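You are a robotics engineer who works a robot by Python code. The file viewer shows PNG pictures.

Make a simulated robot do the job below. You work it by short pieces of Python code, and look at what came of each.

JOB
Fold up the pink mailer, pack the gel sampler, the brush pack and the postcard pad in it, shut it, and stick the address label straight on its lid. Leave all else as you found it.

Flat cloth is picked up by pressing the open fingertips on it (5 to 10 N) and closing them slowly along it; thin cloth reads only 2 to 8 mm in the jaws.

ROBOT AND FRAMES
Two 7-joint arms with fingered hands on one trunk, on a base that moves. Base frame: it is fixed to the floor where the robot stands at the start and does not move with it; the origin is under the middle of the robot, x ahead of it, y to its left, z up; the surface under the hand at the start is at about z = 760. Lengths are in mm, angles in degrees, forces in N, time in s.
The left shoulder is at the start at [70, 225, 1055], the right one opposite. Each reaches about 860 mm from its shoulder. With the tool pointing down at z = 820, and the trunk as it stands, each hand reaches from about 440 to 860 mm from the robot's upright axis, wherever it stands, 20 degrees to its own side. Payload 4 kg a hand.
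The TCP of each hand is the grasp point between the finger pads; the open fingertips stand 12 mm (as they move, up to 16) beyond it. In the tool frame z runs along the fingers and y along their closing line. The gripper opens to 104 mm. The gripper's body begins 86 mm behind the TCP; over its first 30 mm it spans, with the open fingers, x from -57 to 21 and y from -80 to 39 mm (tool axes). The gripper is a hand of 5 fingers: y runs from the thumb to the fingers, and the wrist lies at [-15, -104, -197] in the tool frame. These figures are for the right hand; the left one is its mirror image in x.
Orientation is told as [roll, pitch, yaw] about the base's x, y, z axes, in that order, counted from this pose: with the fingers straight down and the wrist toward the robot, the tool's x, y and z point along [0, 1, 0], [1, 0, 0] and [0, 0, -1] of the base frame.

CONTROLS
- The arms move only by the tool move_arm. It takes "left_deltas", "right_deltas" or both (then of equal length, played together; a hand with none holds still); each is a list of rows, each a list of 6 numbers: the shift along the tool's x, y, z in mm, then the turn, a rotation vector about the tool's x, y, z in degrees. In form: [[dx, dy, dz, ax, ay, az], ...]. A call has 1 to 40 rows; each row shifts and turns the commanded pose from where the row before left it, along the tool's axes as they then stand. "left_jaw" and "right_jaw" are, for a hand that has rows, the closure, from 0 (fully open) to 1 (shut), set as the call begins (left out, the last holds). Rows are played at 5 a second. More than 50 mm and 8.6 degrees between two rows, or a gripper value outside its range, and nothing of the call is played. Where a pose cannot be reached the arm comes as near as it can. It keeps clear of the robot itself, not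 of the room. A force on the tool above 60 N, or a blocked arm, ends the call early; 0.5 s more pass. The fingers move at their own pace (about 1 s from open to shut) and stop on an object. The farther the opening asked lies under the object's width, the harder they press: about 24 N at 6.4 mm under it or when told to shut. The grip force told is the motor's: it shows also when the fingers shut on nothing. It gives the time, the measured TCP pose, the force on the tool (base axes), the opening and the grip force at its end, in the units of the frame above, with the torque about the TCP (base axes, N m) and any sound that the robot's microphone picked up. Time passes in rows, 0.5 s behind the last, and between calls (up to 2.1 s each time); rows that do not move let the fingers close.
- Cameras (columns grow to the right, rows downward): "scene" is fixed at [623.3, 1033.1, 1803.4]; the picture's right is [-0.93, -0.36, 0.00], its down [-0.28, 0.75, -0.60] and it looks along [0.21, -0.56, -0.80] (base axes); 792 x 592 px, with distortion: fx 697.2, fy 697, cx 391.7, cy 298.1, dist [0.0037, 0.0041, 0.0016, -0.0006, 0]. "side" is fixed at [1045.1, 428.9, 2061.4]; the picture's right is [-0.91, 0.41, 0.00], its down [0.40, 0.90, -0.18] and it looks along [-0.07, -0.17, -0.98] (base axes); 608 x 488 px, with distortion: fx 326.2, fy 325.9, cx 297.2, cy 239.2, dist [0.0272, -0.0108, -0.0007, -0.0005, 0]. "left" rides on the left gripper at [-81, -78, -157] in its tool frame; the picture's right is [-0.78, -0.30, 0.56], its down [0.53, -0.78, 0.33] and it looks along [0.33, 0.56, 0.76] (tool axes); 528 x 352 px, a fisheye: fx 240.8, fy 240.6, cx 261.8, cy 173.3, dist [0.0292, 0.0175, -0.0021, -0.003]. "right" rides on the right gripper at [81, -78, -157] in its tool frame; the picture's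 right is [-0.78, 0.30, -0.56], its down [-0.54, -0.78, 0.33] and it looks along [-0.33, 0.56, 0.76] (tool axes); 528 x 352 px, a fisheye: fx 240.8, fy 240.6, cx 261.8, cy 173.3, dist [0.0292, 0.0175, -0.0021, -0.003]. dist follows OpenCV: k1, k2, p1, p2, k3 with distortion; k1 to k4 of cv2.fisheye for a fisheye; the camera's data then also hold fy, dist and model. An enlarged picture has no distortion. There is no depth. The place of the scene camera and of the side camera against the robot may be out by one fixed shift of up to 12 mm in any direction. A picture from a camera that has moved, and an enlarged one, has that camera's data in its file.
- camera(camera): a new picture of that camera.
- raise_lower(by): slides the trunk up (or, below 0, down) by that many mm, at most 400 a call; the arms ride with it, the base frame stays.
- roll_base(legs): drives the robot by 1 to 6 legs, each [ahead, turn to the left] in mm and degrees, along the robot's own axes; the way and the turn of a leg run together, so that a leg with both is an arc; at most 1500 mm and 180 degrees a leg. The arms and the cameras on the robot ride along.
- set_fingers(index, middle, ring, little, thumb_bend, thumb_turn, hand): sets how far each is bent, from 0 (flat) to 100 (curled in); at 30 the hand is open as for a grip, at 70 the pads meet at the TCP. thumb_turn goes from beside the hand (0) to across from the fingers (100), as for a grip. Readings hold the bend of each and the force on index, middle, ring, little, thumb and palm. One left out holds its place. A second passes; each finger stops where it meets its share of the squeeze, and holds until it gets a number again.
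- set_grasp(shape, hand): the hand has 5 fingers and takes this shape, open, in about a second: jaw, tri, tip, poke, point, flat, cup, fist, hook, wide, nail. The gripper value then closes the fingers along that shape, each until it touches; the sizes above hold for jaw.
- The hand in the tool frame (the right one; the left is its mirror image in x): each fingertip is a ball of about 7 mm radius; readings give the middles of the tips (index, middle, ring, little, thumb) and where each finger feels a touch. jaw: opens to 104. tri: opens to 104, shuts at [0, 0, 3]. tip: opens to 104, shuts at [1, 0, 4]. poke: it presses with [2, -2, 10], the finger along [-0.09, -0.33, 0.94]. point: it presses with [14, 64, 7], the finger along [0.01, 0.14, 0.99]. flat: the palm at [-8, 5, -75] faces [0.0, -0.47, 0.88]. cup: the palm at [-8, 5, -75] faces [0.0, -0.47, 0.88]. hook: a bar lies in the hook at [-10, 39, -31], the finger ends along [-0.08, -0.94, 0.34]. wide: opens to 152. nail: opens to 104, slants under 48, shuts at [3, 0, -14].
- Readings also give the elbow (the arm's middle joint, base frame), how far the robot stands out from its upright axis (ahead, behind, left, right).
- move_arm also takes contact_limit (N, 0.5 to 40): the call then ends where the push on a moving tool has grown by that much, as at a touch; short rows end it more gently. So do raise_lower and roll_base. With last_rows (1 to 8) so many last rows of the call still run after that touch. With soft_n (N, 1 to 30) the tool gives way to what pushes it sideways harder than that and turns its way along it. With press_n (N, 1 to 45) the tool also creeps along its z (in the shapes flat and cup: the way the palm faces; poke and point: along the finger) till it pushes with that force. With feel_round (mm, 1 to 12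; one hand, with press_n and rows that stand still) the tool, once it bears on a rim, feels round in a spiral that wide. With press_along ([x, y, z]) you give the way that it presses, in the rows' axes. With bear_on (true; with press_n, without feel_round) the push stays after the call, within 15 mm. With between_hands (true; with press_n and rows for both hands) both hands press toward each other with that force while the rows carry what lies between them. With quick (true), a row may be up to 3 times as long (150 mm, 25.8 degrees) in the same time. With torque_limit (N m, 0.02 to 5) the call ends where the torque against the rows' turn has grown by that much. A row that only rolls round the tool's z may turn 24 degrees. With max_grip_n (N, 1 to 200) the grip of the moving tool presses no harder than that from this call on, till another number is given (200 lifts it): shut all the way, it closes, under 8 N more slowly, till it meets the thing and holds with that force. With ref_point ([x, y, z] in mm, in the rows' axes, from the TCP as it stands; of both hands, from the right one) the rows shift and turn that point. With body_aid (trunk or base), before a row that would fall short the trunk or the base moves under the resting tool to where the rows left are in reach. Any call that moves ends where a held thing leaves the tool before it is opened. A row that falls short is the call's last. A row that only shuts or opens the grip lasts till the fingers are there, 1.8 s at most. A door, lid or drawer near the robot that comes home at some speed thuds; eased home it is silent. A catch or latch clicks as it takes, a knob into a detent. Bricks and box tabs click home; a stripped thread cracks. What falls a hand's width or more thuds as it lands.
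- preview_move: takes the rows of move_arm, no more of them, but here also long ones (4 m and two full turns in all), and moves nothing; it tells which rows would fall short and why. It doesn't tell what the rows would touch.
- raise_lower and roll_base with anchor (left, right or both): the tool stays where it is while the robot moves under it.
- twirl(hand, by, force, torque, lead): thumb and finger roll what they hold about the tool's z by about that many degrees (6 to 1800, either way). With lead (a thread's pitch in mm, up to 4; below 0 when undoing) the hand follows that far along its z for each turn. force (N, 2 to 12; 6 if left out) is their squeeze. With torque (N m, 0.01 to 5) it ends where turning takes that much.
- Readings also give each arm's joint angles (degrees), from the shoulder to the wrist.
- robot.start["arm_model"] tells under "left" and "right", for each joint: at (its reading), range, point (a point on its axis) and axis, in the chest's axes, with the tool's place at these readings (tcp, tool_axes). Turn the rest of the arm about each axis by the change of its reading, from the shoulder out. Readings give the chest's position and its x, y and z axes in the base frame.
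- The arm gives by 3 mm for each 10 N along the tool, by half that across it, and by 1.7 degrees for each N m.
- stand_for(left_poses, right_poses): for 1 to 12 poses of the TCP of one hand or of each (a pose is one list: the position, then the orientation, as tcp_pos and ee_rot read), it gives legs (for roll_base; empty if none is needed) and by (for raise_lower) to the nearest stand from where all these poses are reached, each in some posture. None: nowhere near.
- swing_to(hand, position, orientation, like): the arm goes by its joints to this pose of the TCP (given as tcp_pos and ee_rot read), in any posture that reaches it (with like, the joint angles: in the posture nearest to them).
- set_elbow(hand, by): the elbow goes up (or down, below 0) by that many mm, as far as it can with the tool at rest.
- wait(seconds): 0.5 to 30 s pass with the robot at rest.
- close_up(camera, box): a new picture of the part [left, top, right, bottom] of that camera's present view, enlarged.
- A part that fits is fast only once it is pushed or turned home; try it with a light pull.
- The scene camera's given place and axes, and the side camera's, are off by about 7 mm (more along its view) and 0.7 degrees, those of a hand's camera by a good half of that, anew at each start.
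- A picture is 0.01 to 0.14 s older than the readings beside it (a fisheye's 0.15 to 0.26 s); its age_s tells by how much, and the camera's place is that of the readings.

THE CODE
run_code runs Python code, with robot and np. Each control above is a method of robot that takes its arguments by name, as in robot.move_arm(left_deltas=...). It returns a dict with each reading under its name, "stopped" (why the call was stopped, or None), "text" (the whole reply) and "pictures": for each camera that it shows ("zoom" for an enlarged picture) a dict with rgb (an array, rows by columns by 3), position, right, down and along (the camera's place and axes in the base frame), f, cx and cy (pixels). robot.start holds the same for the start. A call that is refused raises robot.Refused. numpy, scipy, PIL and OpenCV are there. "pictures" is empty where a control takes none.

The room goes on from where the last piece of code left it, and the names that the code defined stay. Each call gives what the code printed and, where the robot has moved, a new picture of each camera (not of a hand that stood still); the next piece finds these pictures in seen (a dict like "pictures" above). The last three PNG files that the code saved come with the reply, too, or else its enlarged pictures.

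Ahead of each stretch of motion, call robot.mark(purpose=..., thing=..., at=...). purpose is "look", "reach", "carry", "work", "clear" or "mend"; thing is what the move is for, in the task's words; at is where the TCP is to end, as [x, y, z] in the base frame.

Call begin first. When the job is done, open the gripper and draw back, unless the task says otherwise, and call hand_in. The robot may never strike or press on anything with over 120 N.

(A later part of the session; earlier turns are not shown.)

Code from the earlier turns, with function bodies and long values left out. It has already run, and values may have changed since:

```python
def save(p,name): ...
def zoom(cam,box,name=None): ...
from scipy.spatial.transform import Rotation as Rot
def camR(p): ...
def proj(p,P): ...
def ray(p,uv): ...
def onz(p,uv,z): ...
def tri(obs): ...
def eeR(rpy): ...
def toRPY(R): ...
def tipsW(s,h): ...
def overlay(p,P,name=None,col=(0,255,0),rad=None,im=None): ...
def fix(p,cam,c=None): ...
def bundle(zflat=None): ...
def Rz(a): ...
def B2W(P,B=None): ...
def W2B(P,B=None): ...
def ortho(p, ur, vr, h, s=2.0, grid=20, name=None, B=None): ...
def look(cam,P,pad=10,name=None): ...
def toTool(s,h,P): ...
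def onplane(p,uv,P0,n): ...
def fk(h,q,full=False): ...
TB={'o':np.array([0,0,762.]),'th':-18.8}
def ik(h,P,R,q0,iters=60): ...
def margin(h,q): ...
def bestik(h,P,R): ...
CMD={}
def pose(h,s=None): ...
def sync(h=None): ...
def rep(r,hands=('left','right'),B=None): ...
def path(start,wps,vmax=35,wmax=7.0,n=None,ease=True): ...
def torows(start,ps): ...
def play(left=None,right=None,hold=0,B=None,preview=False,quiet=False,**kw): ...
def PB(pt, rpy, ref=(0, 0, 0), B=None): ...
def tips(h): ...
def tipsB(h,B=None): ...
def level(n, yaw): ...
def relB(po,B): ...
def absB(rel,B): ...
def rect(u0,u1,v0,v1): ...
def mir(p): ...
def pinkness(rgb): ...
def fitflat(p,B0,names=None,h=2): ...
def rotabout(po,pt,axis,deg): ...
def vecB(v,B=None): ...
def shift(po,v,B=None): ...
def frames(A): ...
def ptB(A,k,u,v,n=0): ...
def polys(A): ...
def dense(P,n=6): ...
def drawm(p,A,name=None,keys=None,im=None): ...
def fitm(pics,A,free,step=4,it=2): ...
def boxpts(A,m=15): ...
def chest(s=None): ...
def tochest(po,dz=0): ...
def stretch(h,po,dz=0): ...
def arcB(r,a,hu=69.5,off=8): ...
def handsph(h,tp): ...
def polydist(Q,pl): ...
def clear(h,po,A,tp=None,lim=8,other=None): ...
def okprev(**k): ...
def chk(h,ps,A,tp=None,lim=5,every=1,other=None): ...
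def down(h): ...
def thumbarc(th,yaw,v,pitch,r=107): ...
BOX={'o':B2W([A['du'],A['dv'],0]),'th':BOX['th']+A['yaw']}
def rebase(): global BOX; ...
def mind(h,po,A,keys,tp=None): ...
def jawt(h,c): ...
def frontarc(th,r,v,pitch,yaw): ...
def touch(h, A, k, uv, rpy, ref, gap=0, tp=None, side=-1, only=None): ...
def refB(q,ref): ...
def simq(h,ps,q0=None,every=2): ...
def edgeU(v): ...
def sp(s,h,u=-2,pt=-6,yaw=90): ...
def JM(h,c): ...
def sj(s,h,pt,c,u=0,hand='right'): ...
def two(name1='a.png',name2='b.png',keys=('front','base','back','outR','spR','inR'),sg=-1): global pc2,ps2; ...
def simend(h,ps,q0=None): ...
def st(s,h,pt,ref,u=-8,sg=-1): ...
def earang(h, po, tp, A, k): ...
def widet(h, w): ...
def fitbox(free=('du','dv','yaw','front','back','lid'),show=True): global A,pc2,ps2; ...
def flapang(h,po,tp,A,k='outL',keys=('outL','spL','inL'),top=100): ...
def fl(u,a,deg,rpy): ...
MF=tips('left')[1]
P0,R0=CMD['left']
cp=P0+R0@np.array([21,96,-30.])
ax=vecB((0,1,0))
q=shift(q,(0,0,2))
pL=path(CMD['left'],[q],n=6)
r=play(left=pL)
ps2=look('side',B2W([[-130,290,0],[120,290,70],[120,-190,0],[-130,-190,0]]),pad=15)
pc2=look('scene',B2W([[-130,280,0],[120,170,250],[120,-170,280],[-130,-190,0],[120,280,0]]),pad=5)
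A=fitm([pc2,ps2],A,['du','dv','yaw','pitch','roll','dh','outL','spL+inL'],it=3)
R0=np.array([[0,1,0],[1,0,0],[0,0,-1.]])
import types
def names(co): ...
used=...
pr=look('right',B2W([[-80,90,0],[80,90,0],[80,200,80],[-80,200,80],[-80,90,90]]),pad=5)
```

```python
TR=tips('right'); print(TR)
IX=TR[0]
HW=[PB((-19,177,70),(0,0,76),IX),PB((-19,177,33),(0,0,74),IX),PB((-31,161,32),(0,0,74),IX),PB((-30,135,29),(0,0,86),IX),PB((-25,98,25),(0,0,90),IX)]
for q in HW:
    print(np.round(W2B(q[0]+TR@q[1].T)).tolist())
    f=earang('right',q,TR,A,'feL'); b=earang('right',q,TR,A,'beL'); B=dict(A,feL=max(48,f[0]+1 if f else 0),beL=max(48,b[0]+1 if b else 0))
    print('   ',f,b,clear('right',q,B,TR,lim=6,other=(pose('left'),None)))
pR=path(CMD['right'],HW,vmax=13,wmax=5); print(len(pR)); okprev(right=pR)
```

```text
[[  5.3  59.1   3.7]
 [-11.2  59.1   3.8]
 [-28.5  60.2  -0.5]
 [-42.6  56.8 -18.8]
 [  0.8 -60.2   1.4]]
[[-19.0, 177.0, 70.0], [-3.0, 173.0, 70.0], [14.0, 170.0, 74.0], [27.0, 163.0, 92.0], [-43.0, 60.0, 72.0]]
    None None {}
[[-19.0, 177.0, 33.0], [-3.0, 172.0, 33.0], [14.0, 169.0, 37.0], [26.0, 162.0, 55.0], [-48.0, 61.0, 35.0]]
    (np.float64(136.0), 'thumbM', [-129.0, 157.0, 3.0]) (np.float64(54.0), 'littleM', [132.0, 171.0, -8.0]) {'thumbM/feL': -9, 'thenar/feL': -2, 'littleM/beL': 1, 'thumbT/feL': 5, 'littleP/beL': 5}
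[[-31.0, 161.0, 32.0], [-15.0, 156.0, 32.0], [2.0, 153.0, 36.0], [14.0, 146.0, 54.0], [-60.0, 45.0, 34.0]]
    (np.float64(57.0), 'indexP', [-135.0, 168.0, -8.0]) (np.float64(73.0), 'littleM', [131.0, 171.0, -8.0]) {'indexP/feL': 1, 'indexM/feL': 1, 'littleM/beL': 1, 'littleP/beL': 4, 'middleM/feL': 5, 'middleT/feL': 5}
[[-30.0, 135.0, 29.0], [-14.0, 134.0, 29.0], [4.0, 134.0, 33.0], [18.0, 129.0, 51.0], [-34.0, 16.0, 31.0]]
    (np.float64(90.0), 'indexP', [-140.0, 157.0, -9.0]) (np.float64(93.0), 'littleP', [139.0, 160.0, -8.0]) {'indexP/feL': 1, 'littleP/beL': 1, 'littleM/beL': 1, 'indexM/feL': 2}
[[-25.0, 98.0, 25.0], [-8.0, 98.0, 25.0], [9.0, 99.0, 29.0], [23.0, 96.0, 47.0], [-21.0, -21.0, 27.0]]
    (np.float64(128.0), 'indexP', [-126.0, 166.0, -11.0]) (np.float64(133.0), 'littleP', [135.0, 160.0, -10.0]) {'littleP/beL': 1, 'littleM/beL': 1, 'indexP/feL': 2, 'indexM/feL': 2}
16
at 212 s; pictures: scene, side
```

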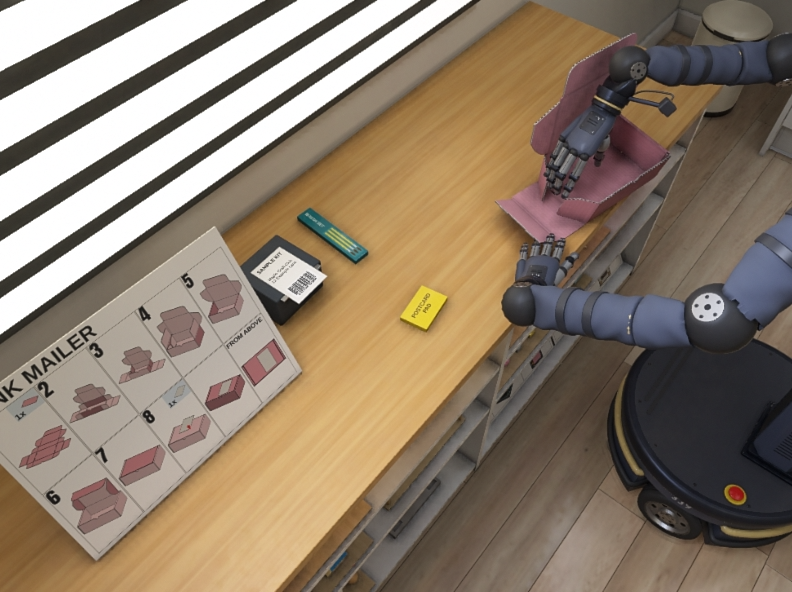

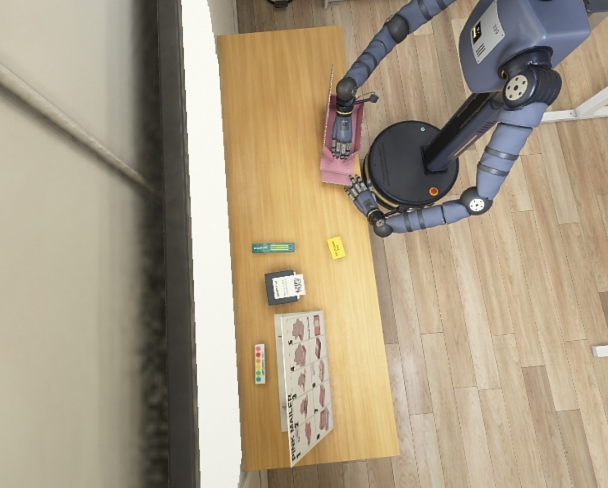

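```python
HW[-1]=PB((-25,105,24),(0,0,90),IX)
pR=path(CMD['right'],HW,vmax=14,wmax=5); okprev(right=pR)
robot.mark(purpose='work',thing='pink mailer: hold the left ears in',at=HW[-1][0].tolist())
r=play(right=pR); print(r.get('right_touch'),tipsB('right'),r['left_finger forces'])
A.update(feL=118,beL=118)
ps2=look('side',B2W([[-130,290,0],[120,290,70],[120,-190,0],[-130,-190,0]]),pad=15)
pc2=look('scene',B2W([[-130,280,0],[120,170,250],[120,-170,280],[-130,-190,0],[120,280,0]]),pad=5)
A=fitm([pc2,ps2],A,['du','dv','yaw','pitch','dh','outL','spL+inL'],it=2)
drawm(ps2,A,'a.png'); drawm(pc2,A,'b.png');
```

```text
t 215.8 stopped: None
  right tcpB [-20.2  46.6  29.8] rpyB [-0.4 -0.1 89.7] F_B [-0.5  1.6  0.3] w 95.9 g 0.1 ff [0.7, 0.1, 0.0, 1.0, 0.0, 0.0]
   err right [-0.5  0.7  2.1] 0.5
   >> right joints allow a turn about the tool's z of: [80.0, -60.0]
[[12.5, 39.1, -39.0], None, None, [-48.9, 38.0, -41.7], None] [[-25.5 105.9  27.8]
 [ -8.6 105.6  26.2]
 [  8.7 106.6  30.6]
 [ 22.4 105.   49. ]
 [-21.3 -13.6  28.3]] [0.0, 17.2, 14.5, 0.0, 0.1, 0.0]
{'pitch': 1.7, 'dh': 6.4, 'du': -4.3, 'front': 85.2, 'dv': -0.8, 'yaw': -1.0, 'back': 83.5, 'lid': 1.4, 'outL': -3.0, 'outR': 91.0, 'duR': 2.9, 'feR': 89.0, 'beR': 89.0, 'spR': 90.0, 'inR': 88.0, 'beL': 118.0, 'feL': 118.0, 'roll': -0.2, 'spL': 17.9, 'inL': 17.9}
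at 216 s; pictures: scene, right, side, a.png, b.png
```

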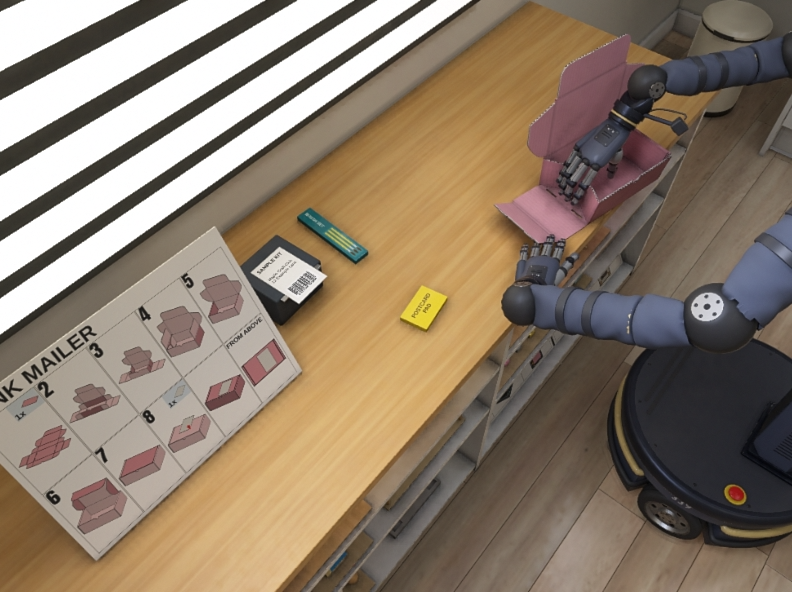

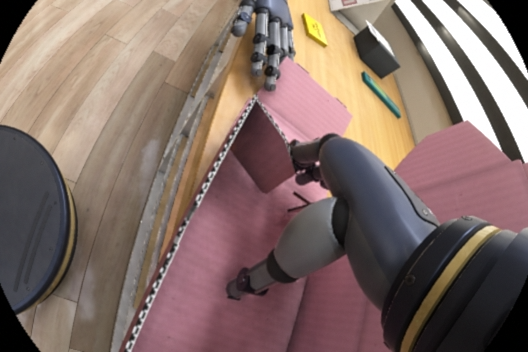

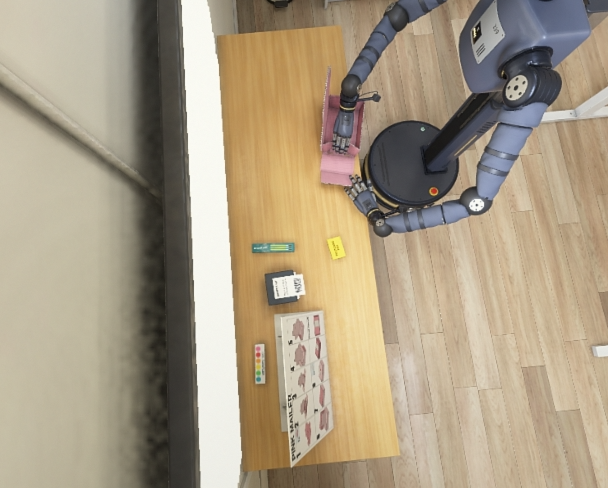

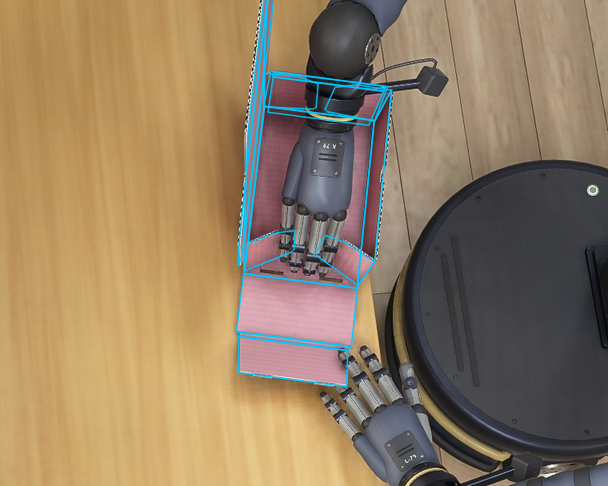

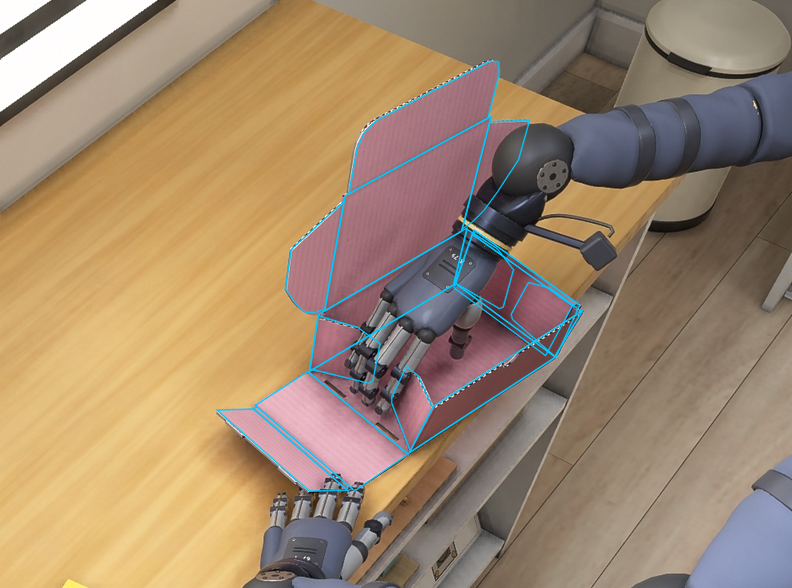

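```python
q=shift(CMD['right'],(-2,2,-13))
robot.mark(purpose='work',thing='pink mailer: hold its floor down',at=q[0].tolist())
r=play(right=path(CMD['right'],[q],n=3,ease=False),hold=4,press_n=14,bear_on=True); print(r.get('right_touch'),tipsB('right'),r['left_finger forces'],r['left_contact_force'])
A.update(pitch=0,dh=0,roll=0,outL=0,spL=16,inL=16)
fitbox(('du','dv','yaw','outL','spL+inL')); rebase(); print(tipsB('left'))
def flapmove(q0,th0,ph0,th,ph):
    S=lambda t:np.array([0,112+76.7*np.cos(np.radians(t)),1+76.7*np.sin(np.radians(t))])
    q=rotabout(q0,B2W(S(th0)),vecB((1,0,0)),ph-ph0); return shift(q,S(th)-S(th0))
sync('left'); ph0=A['outL']+A['spL']+A['inL']
LW=[flapmove(CMD['left'],A['outL'],ph0,t,p) for t,p in[(15,ph0+2),(30,ph0+9),(46,ph0+22),(62,ph0+37)]]
for q,t in zip(LW,(15,30,46,62)):
    print(np.round(W2B(q[0]+tips('left')@q[1].T)).tolist(),round(stretch('left',q)),{k:v for k,v in clear('left',q,dict(A,outL=-60),lim=12,other=(pose('right'),None)).items()})
pL=path(CMD['left'],LW,vmax=16,wmax=5); print(len(pL),simend('left',pL)); okprev(left=pL)
```

```text
t 218.2 stopped: None
  right tcpB [-20.7  47.2  12.7] rpyB [-0.8 -1.4 89.6] F_B [-1.2 -3.3 13.9] w 93.8 g 0.1 ff [2.2, 9.8, 0.0, 0.7, 1.1, 0.1]
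   left_mean force [2.18, -0.88, 2.91]
   right_mean force [-1.48, -1.85, 11.87]
   err right [ 1.  -0.7 -2. ] 1.7
   >> right joints allow a turn about the tool's z of: [80.0, -60.0]
[[5.9, 49.9, 11.1], [-8.0, 60.5, 11.2], None, [-51.2, 30.2, -53.3], [-0.6, -59.7, 7.9]] [[-26.4  97.3   9.2]
 [ -9.6 105.5  11.8]
 [  8.2 107.1  15.1]
 [ 21.8 102.7  33.5]
 [-22.  -13.    9.8]] [0.0, 14.9, 12.7, 0.1, 0.0, 0.1] [3.0, -0.3, 2.5]
{'pitch': 0.0, 'dh': 0.0, 'du': -1.9, 'front': 85.2, 'dv': -2.8, 'yaw': 0.1, 'back': 83.5, 'lid': 1.4, 'outL': 1.0, 'outR': 91.0, 'duR': 2.9, 'feR': 89.0, 'beR': 89.0, 'spR': 90.0, 'inR': 88.0, 'beL': 118.0, 'feL': 118.0, 'roll': 0.0, 'spL': 13.9, 'inL': 13.9}
BOX TB [603.5  49.3   0. ] -11.43
[[ -81.9  204.5   24.4]
 [ -59.1  209.3   18.4]
 [ -46.1  229.4   13.3]
 [ -41.3  261.7   15.4]
 [-129.   226.8   40.6]]
[[-82.0, 201.0, 43.0], [-59.0, 206.0, 38.0], [-46.0, 226.0, 33.0], [-41.0, 259.0, 37.0], [-129.0, 223.0, 60.0]] 554 {}
[[-82.0, 191.0, 64.0], [-59.0, 196.0, 58.0], [-46.0, 217.0, 57.0], [-41.0, 248.0, 64.0], [-129.0, 210.0, 83.0]] 511 {}
[[-82.0, 172.0, 83.0], [-59.0, 178.0, 79.0], [-46.0, 199.0, 82.0], [-41.0, 228.0, 96.0], [-129.0, 186.0, 106.0]] 445 {}
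[[-82.0, 147.0, 96.0], [-59.0, 155.0, 94.0], [-46.0, 174.0, 102.0], [-41.0, 198.0, 123.0], [-129.0, 155.0, 122.0]] 380 {}
11 (True, 19, [29, 68, -53, 115, -115, 53, 153])
at 221 s; pictures: scene, right, side, a.png, b.png
```

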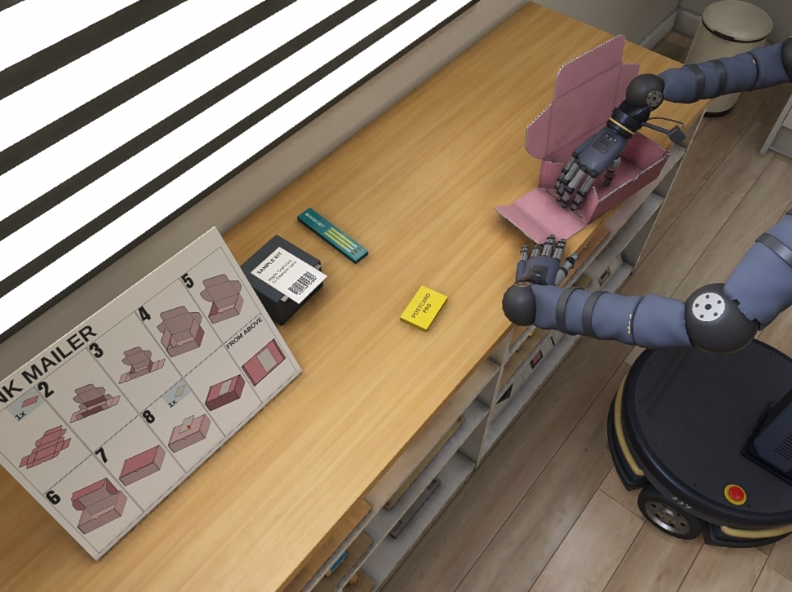

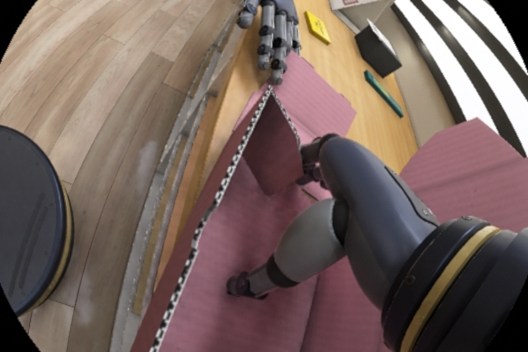

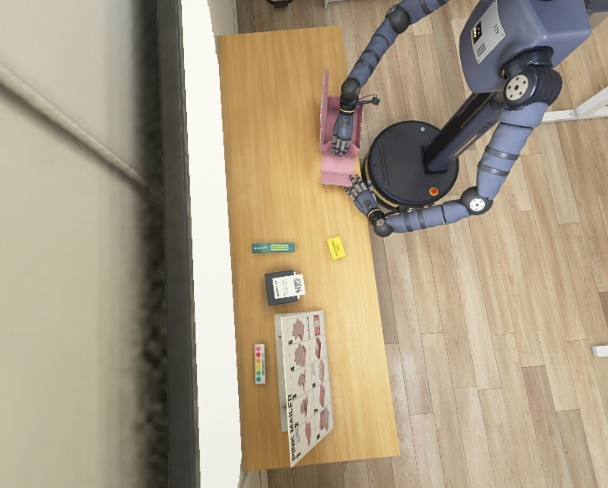

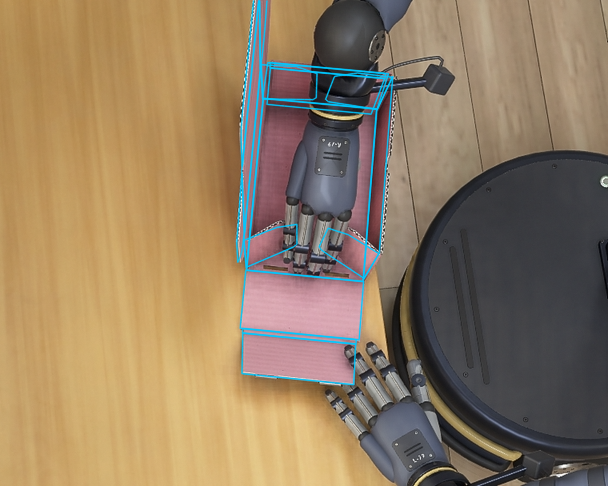

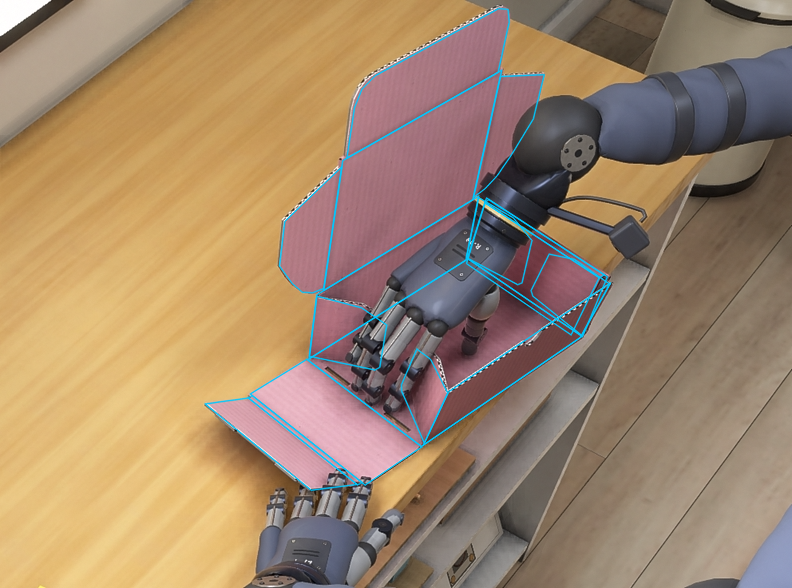

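```python
def flapmove2(q0,th,rot,ph):
    # carry the clamp point with the flap (outer th, inner ph), turning the hand by rot about it
    S=lambda t:np.array([0,112+76.7*np.cos(np.radians(t)),1+76.7*np.sin(np.radians(t))])
    c=lambda t,p:S(t)+42*np.array([0,np.cos(np.radians(p)),np.sin(np.radians(p))])
    c0_=c(A['outL'],ph0); q=rotabout(q0,B2W(c0_),vecB((1,0,0)),rot); return shift(q,c(th,ph)-c0_)
LW=[flapmove2(CMD['left'],*x) for x in[(15,1,ph0+1),(30,7,ph0+8),(46,17,ph0+22),(63,29,ph0+38)]]
pL=path(CMD['left'],LW,vmax=15,wmax=5); print(len(pL),simend('left',pL)); okprev(left=pL)
robot.mark(purpose='work',thing='pink mailer: raise the left side',at=LW[-1][0].tolist())
r=play(left=pL,contact_limit=None) if False else play(left=pL); print(r.get('left_touch'),tipsB('left'),r['right_contact_force'],r['left_joint angles'])
A.update(outL=62,spL=3,inL=3); fitbox(('du','dv','yaw','outL','spL+inL'))
```

```text
11 (True, 28, [26, 69, -52, 110, -103, 47, 144])
t 225.3 stopped: None
  left tcpB [-131.1  233.7   86.6] rpyB [  5.1   6.3 -53. ] F_B [-3.3  2.   0.1] w 0.0 g 0.0 ff [0.0, 13.3, 14.5, 0.0, 0.1, 0.0]
   err left [-1.2  2.5 -0.6] 0.7
   >> left joints allow a turn about the tool's z of: [270.0, -50.0]
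[None, [14.7, 93.5, -31.1], [28.9, 101.2, -28.3], None, None] [[ -82.9  146.6   98.2]
 [ -59.3  153.1   95.4]
 [ -47.5  172.3  100.9]
 [ -42.5  200.9  118.9]
 [-130.2  157.9  123. ]] [-1.5, -1.3, 14.3] [25.4, 68.9, -51.4, 110.6, -103.7, 46.7, 144.5]
{'pitch': 0.0, 'dh': 0.0, 'du': 0.0, 'front': 85.2, 'dv': -1.0, 'yaw': -0.8, 'back': 83.5, 'lid': 1.4, 'outL': 60.0, 'outR': 91.0, 'duR': 2.9, 'feR': 89.0, 'beR': 89.0, 'spR': 90.0, 'inR': 88.0, 'beL': 118.0, 'feL': 118.0, 'roll': 0.0, 'spL': 8.3, 'inL': 8.3}
at 226 s; pictures: scene, left, side, a.png, b.png
```

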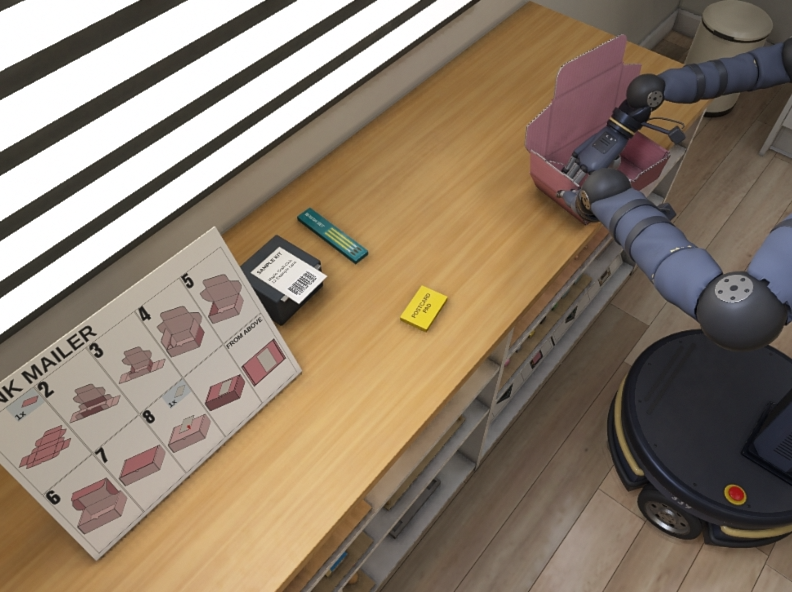

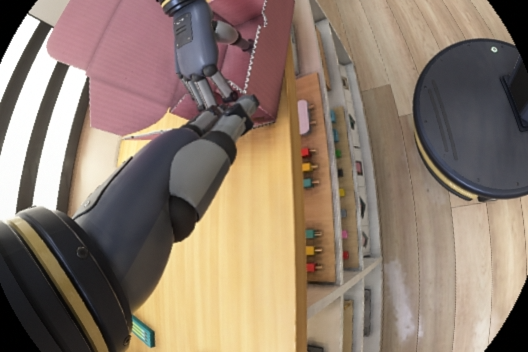

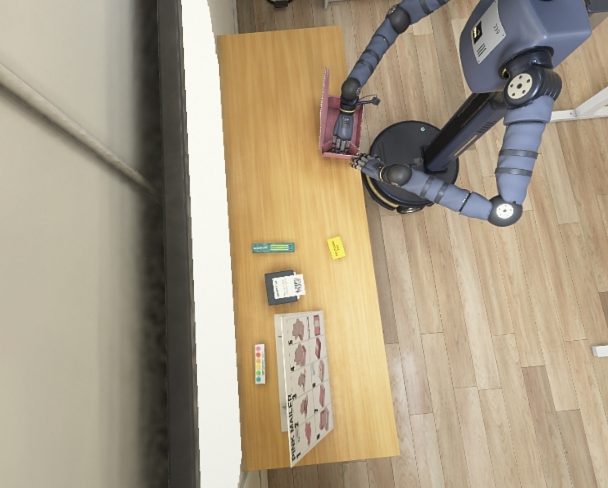

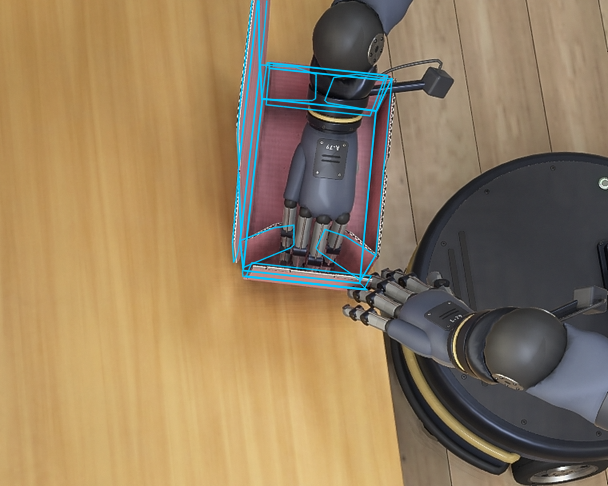

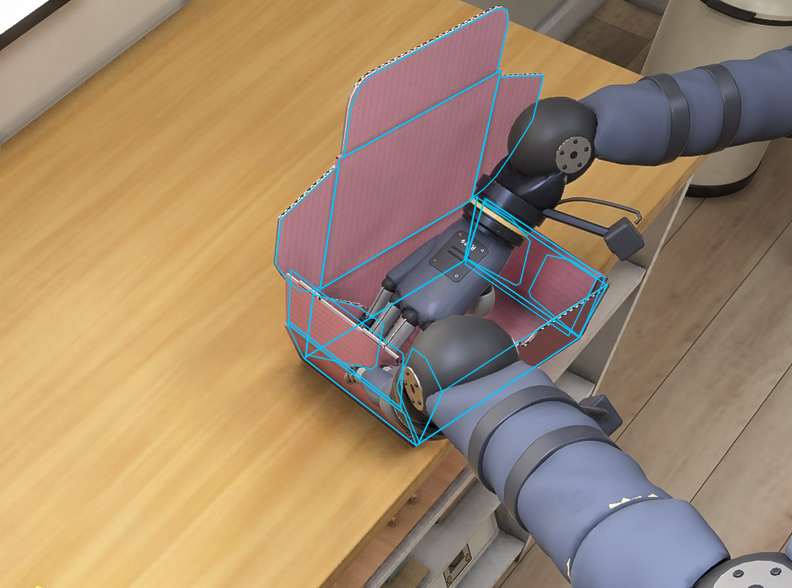

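```python
rebase(); sync('right'); print(tipsB('right'))
Bn={'o':B2W((628,52,0),TB),'th':TB['th']+4}
def carryB(q,Ba,Bb):
    Q=Rz(Bb['th']-Ba['th']); return np.asarray(Bb['o'],float)+Q@(q[0]-np.asarray(Ba['o'],float)),Q@q[1]
qL=carryB(CMD['left'],BOX,Bn); print(np.round(qL[0]-CMD['left'][0]), np.round(W2B(qL[0]+qL[1]@MF)-W2B(CMD['left'][0]+CMD['left'][1]@MF)))
up=shift(CMD['right'],(0,0,88)); ov=PB((-8,-22,104),(0,0,90),B=Bn)
pR=path(CMD['right'],[up],n=6)+path(up,[ov],n=8)
pL=[CMD['left']]*6+path(CMD['left'],[qL],n=8)
okprev(left=pL,right=pR); print(simend('left',pL))
for i in range(5,14,2): print(clear('right',pR[i],None,lim=5,other=(pL[i],None)))
robot.mark(purpose='mend',thing='pink mailer: turn it square and off the table edge',at=qL[0].tolist())
r=play(left=pL,right=pR)
BOX=Bn; A.update(feL=85,beL=85)
ps2=look('side',B2W([[-130,230,0],[120,230,70],[120,-190,0],[-130,-190,0]]),pad=15)
pc2=look('scene',B2W([[-130,200,0],[120,170,250],[120,-170,280],[-130,-190,0],[120,200,0]]),pad=5)
A=fitm([pc2,ps2],A,['du','dv','yaw','pitch','dh','outL','spL+inL'],it=3)
drawm(ps2,A,'a.png'); drawm(pc2,A,'b.png');
```

```text
BOX TB [603.4  48.3   0. ] -12.21
[[-25.3 104.    9.8]
 [ -8.9 110.   10.1]
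 [  7.4 112.4  14.7]
 [ 22.2 110.5  34.2]
 [-19.8  -4.4   8.9]]
[-50. -14.   0.] [-17. -14.   0.]
(True, 0, [-1, 62, -27, 124, -129, 54, 172])
{}
{}
{}
{}
{}
t 232.1 stopped: None
  left tcpB [-170.   193.8   83.5] rpyB [  4.6   6.  -36.7] F_B [-0.1  0.1  0. ] w 0.0 g 0.1 ff [0.0, 0.1, 0.0, 0.0, 0.0, 0.1]
  right tcpB [ 21.9 -12.7  97.5] rpyB [  0.8   1.2 106.7] F_B [ 0.4 -0.6 -0.7] w 103.3 g 0.1 ff [0.0, 0.0, 0.0, 0.0, 0.0, 0.0]
   err left [-1.1  0.9 -3.7] 0.5
   err right [ 0.2  1.8 -6.5] 1.5
   >> left joints allow a turn about the tool's z of: [290.0, -30.0]
   >> right joints allow a turn about the tool's z of: [140.0, -70.0]
{'pitch': -19.3, 'dh': 26.5, 'du': -77.3, 'front': 85.2, 'dv': -50.3, 'yaw': -15.8, 'back': 83.5, 'lid': 1.4, 'outL': 98.3, 'outR': 91.0, 'duR': 2.9, 'feR': 89.0, 'beR': 89.0, 'spR': 90.0, 'inR': 88.0, 'beL': 85.0, 'feL': 85.0, 'roll': 0.0, 'spL': 60.0, 'inL': 60.0}
at 232 s; pictures: scene, right, left, side, a.png, b.png
```

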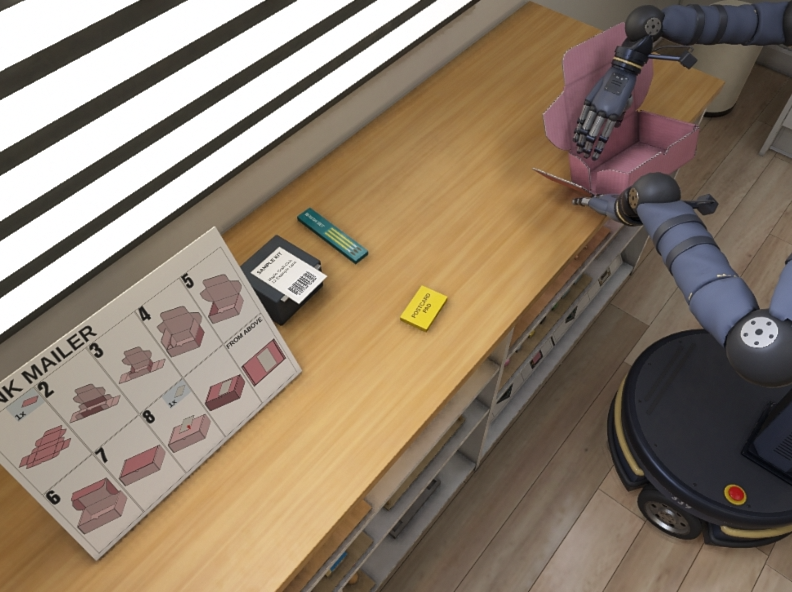

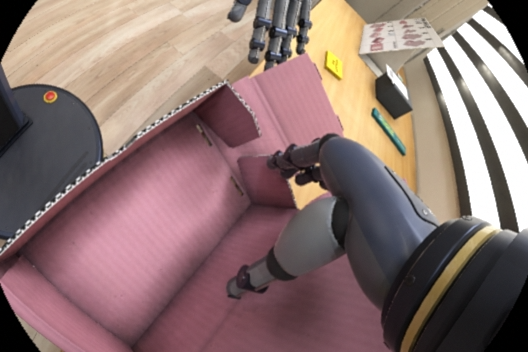

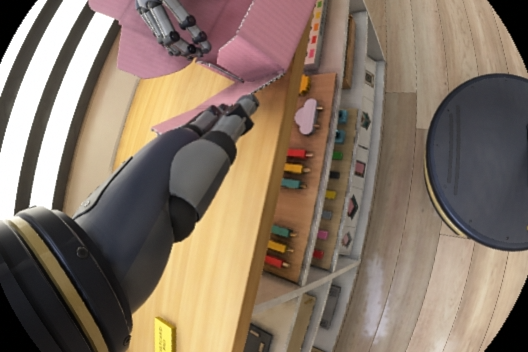

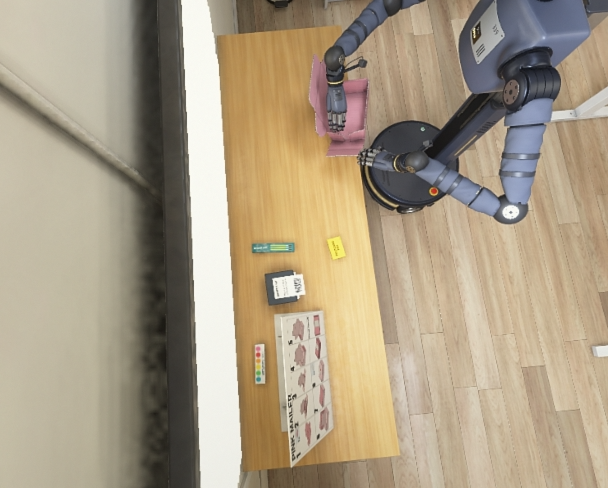

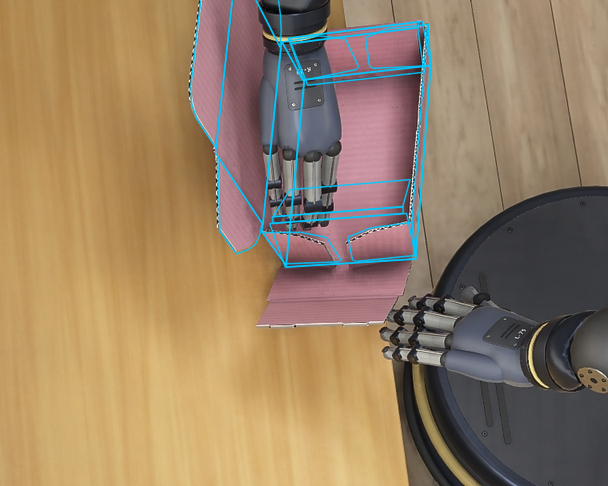

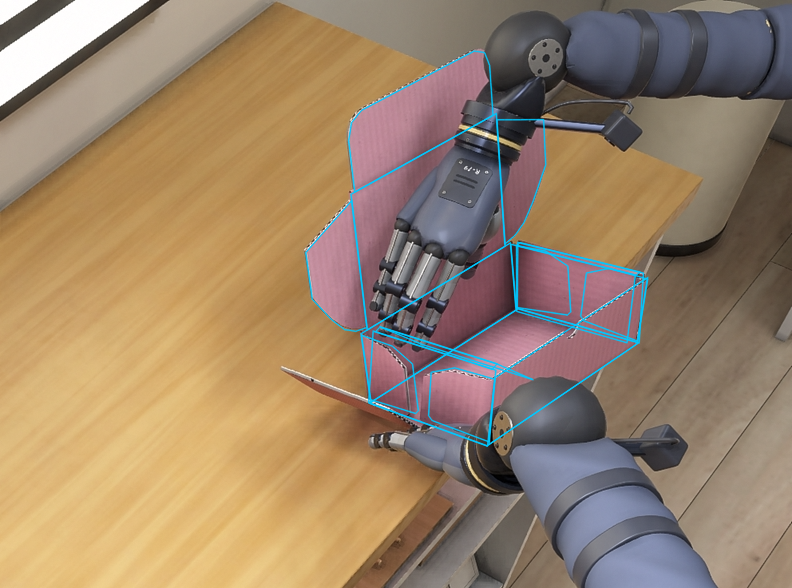

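```python
A.update(outL=35,spL=5,inL=5,feL=80,beL=80); rebase(); sync()
def fitall(free,it=3):
    global A,ps2,pc2
    ps2=look('side',B2W([[-130,280,0],[200,280,70],[200,-190,0],[-130,-190,0]]),pad=10)
    pc2=look('scene',B2W([[-130,280,0],[180,170,280],[180,-170,280],[-130,-190,0],[120,280,0]]),pad=5)
    A=fitm([pc2,ps2],A,list(free),it=it); drawm(ps2,A,'a.png'); drawm(pc2,A,'b.png')
fitall(['du','dv','yaw','pitch','roll','dh','outL','spL+inL'])
P=polys(A); print('base TB',np.round(W2B(B2W(P['base']),TB),1)); print('outL',np.round(W2B(B2W(P['outL']),TB),1)); print('inL',np.round(W2B(B2W(P['inL']),TB),1))
print('R',clear('right',pose('right'),A,lim=15)); print('L',clear('left',pose('left'),A,lim=15))
print(tipsB('right'),tipsB('left'))
pr=fix(robot.camera(camera='right')['pictures']['right'],'right'); drawm(pr,A,'r.png');
```

```text
BOX TB [554.4  -3.5   0. ] -11.78
{'pitch': -18.8, 'dh': 26.8, 'du': 1.8, 'front': 85.2, 'dv': 0.2, 'yaw': 0.1, 'back': 83.5, 'lid': 1.4, 'outL': 36.4, 'outR': 91.0, 'duR': 2.9, 'feR': 89.0, 'beR': 89.0, 'spR': 90.0, 'inR': 88.0, 'beL': 80.0, 'feL': 80.0, 'roll': 0.5, 'spL': 2.6, 'inL': 2.6}
base TB [[ 469.2 -100.    49.3]
 [ 597.1 -126.5    4.7]
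 [ 643.1   92.7    6.4]
 [ 515.2  119.2   51. ]]
outL [[514.8 119.3  51.1]
 [644.   92.5   6.1]
 [669.9 147.2  47.8]
 [540.6 174.   92.9]]
inL [[546.7 177.8  95.5]
 [669.  152.5  52.8]
 [692.4 201.4  98.7]
 [575.2 225.7 139.6]]
R {'middleT/beL': 5, 'ringT/beL': 7, 'indexT/beL': 12, 'middleM/beL': 14}
L {'middleM/inL': 3, 'middleT/inL': 8, 'indexT/spL': 10, 'indexT/outL': 11, 'indexT/inL': 11, 'ringM/inL': 11, 'middleT/spL': 15}
[[ 38.2 102.5  93.1]
 [ 53.4 107.5  92.1]
 [ 69.8 111.9  96. ]
 [ 84.5 114.9 114.8]
 [ 76.   -8.8  96.6]] [[ -60.9  185.4   95.7]
 [ -39.7  198.8   92.7]
 [ -35.3  221.5   97.1]
 [ -36.9  248.9  115.7]
 [-109.4  183.6  120.6]]
at 232 s; pictures: a.png, b.png, r.png
```

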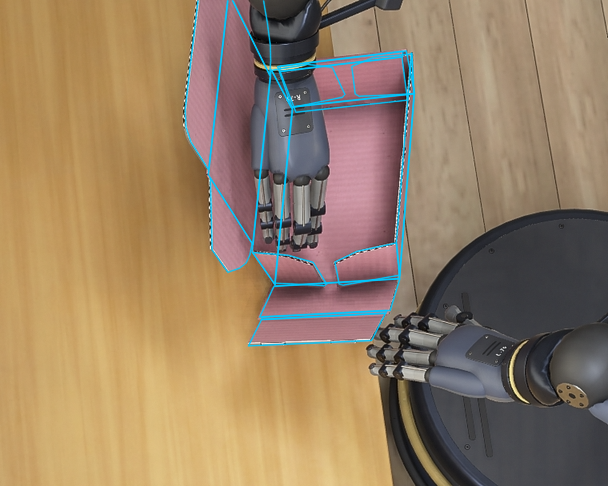

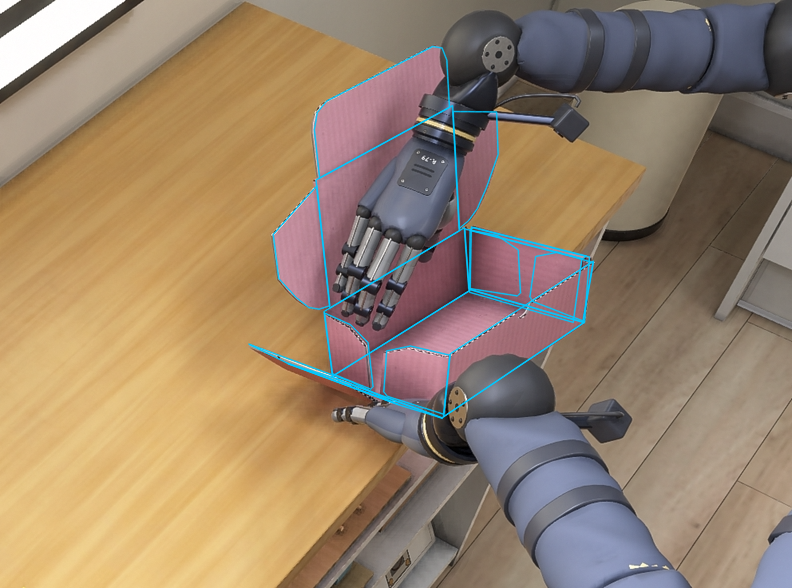

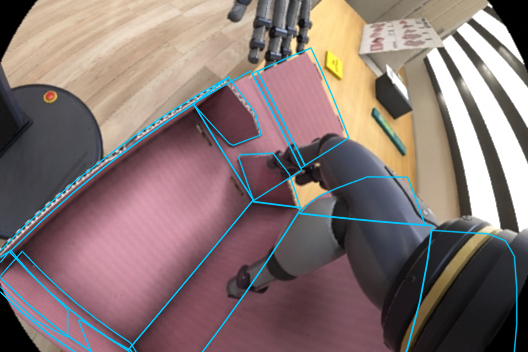

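```python
hingeB=ptB(A,'base',69.5,0,-1); print(hingeB)
Aflat=dict(A,pitch=0,roll=0,dh=0,du=hingeB[0]-69.5)
def Amid(f): 
    p=-18.8*(1-f); return dict(A,pitch=p,roll=0,du=hingeB[0]-69.5*np.cos(np.radians(p)),dh=69.5*np.sin(np.radians(-p))+3*(1-f))
r1=shift(CMD['right'],(-12,-18,12)); r2=PB((14,-18,100),(0,0,92))
pR=path(CMD['right'],[r1,r2],n=7)
T8=jawt('right',0.8)
chk('right',pR[:3],A,lim=6); chk('right',pR,A,tp=T8,lim=6); print([clear('right',r2,Amid(f),T8,lim=12) for f in (0,.5,1)])
Lw=[rotabout(CMD['left'],B2W(hingeB),vecB((0,1,0)),-a) for a in (7,14,22)]
for q,f in zip(Lw,(7/18.8,14/18.8,1)): print(np.round(W2B(q[0]+tips('left')@q[1].T)).tolist(),clear('left',q,Amid(f),lim=10))
pL=[CMD['left']]*6+path(CMD['left'],Lw,n=9); print(simend('left',pL)); okprev(left=pL,right=pR)
```

```text
[67.2  0.3  4.4]
[{}, {}, {'palm/lid': 8, 'littleP/lid': 12}]
[[-71.0, 185.0, 79.0], [-50.0, 199.0, 79.0], [-46.0, 221.0, 84.0], [-50.0, 249.0, 102.0], [-122.0, 184.0, 98.0]] {'middleM/inL': 1, 'middleT/inL': 5, 'ringM/inL': 8, 'indexT/inL': 9, 'indexT/spL': 10}
[[-79.0, 185.0, 62.0], [-58.0, 199.0, 64.0], [-55.0, 221.0, 70.0], [-61.0, 249.0, 87.0], [-132.0, 184.0, 74.0]] {'middleM/inL': 0, 'middleT/inL': 4, 'ringM/inL': 7, 'indexT/inL': 9, 'indexT/spL': 10}
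[[-86.0, 185.0, 41.0], [-65.0, 199.0, 46.0], [-63.0, 221.0, 52.0], [-71.0, 249.0, 69.0], [-140.0, 184.0, 46.0]] {'middleM/inL': 6, 'middleT/inL': 9}
(True, 0, [-26, 54, -21, 115, -155, 16, 169])
at 232 s; pictures: scene, side
```

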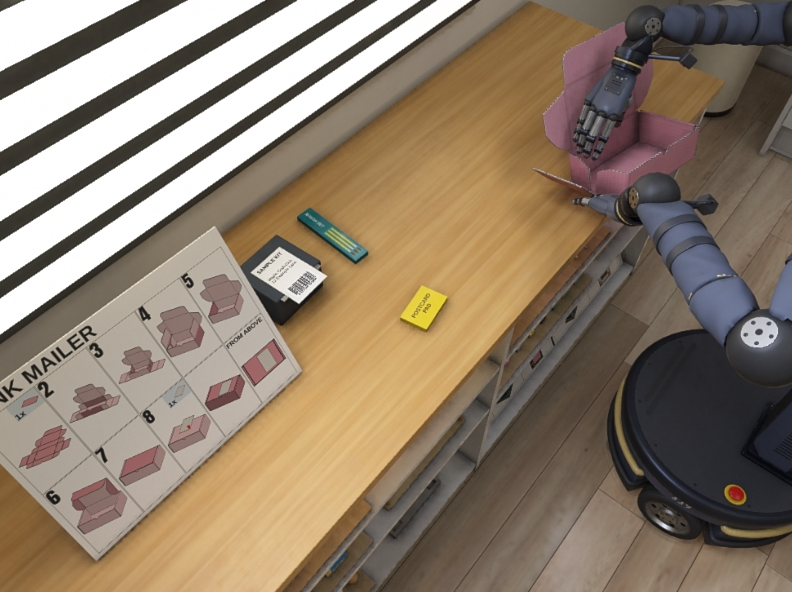

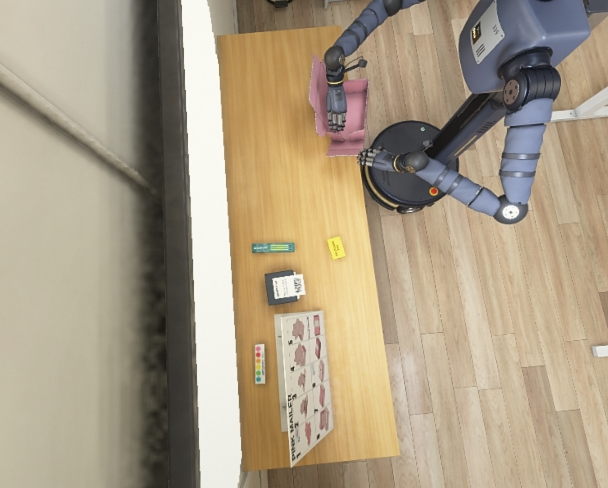

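```python
MF=tips('left')[1]; rp0=np.array(toRPY(Rz(-BOX['th'])@CMD['left'][1])); print(rp0)
mt=[W2B(q[0]+q[1]@MF) for q in Lw]
Lw2=[PB(m,rp0+(np.array([8,-12,-48])-rp0)*f,MF) for m,f in zip(mt,(.33,.66,1))]
for q,f in zip(Lw2,(7/18.8,14/18.8,1)): print(np.round(W2B(q[0]+tips('left')@q[1].T)).tolist(),clear('left',q,Amid(f),lim=8))
pL=[CMD['left']]*6+path(CMD['left'],Lw2,n=9); print(simend('left',pL))
r3=PB((13,-18,48),(0,0,92))
pR=path(CMD['right'],[r1,r2,r3],n=12); print([clear('right',r3,Amid(f),T8,lim=12) for f in (0,.5,1)])
okprev(left=pL,right=pR)
```

```text
[  4.6   6.  -37.1]
[[-72.0, 187.0, 81.0], [-50.0, 199.0, 79.0], [-44.0, 221.0, 83.0], [-46.0, 250.0, 100.0], [-123.0, 189.0, 101.0]] {'middleM/inL': 1, 'middleT/inL': 5, 'ringM/inL': 8}
[[-81.0, 188.0, 64.0], [-58.0, 199.0, 64.0], [-51.0, 221.0, 67.0], [-53.0, 251.0, 83.0], [-133.0, 195.0, 80.0]] {'middleM/inL': 0, 'middleT/inL': 4, 'ringM/inL': 8}
[[-89.0, 190.0, 45.0], [-65.0, 199.0, 46.0], [-57.0, 221.0, 48.0], [-58.0, 251.0, 62.0], [-141.0, 200.0, 55.0]] {'middleM/inL': 6}
(True, 0, [-7, 65, -37, 106, -82, 17, 110])
[{'indexT/base': 9, 'thumbT/base': 11}, {}, {'palm/lid': 5, 'littleP/lid': 8, 'littleM/lid': 9, 'littleM/back': 10, 'littleT/back': 11}]
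at 232 s; pictures: scene, side
```

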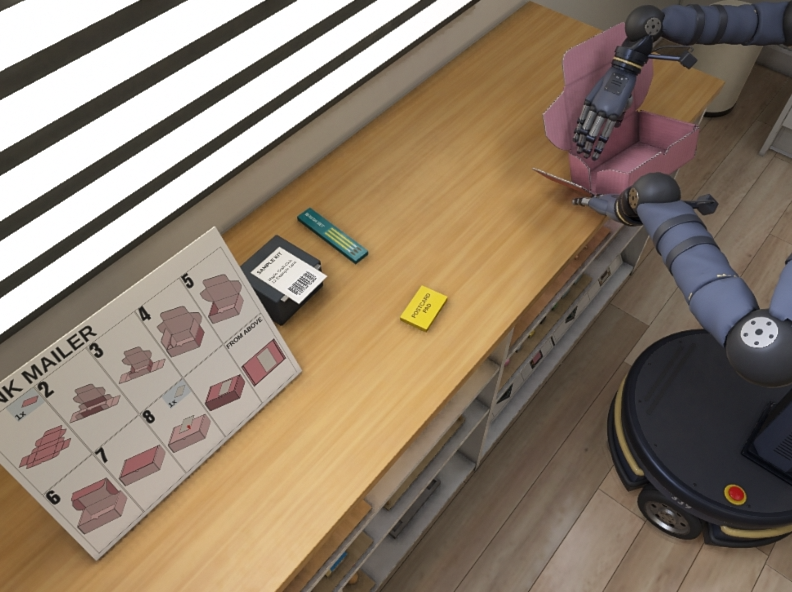

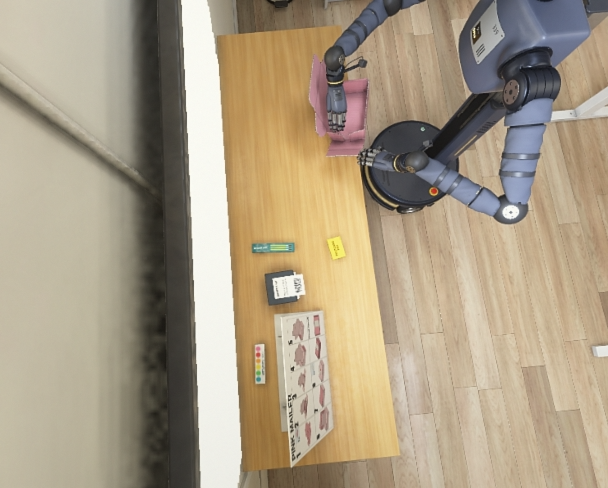

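```python
robot.mark(purpose='mend',thing='pink mailer: let it down flat',at=Lw2[-1][0].tolist())
r=play(left=pL,right=pR,right_jaw=0.8); print(r['left_joint angles'])
A=Amid(1); fitall(['du','dv','yaw','pitch','dh','outL','spL+inL'])
print('base TB',np.round(W2B(B2W(polys(A)['base']),TB),1))
```

```text
t 235.6 stopped: None
  left tcpB [-137.4  268.1    5.2] rpyB [  8.1 -11.5 -47.6] F_B [-0.4 -0.9  0.5] w 0.0 g 0.1 ff [0.1, 0.1, 0.1, 0.1, 0.0, 0.1]
  right tcpB [ 14.3 -18.8  46.1] rpyB [ 0.1 -0.3 91.9] F_B [0.4 0.6 0.4] w 19.4 g 0.1 ff [0.0, 0.1, 0.0, 0.0, 0.0, 0.1]
   err left [0.2 1.2 1.4] 0.6
   err right [ 1.3 -0.8 -1.9] 0.3
   >> left joints allow a turn about the tool's z of: [230.0, -10.0]
   >> right joints allow a turn about the tool's z of: [130.0, -160.0]
[-13.5, 60.8, -26.9, 105.7, -88.9, 22.6, 113.1]
{'pitch': -0.5, 'dh': 4.5, 'du': -1.8, 'front': 85.2, 'dv': -4.0, 'yaw': 0.6, 'back': 83.5, 'lid': 1.4, 'outL': 28.8, 'outR': 91.0, 'duR': 2.9, 'feR': 89.0, 'beR': 89.0, 'spR': 90.0, 'inR': 88.0, 'beL': 80.0, 'feL': 80.0, 'roll': 0.0, 'spL': 6.3, 'inL': 6.3}
base TB [[ 462.4 -103.5    6.1]
 [ 597.8 -130.3    4.9]
 [ 641.2   89.5    4.9]
 [ 505.8  116.2    6.1]]
at 236 s; pictures: scene, right, left, side, a.png, b.png
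```

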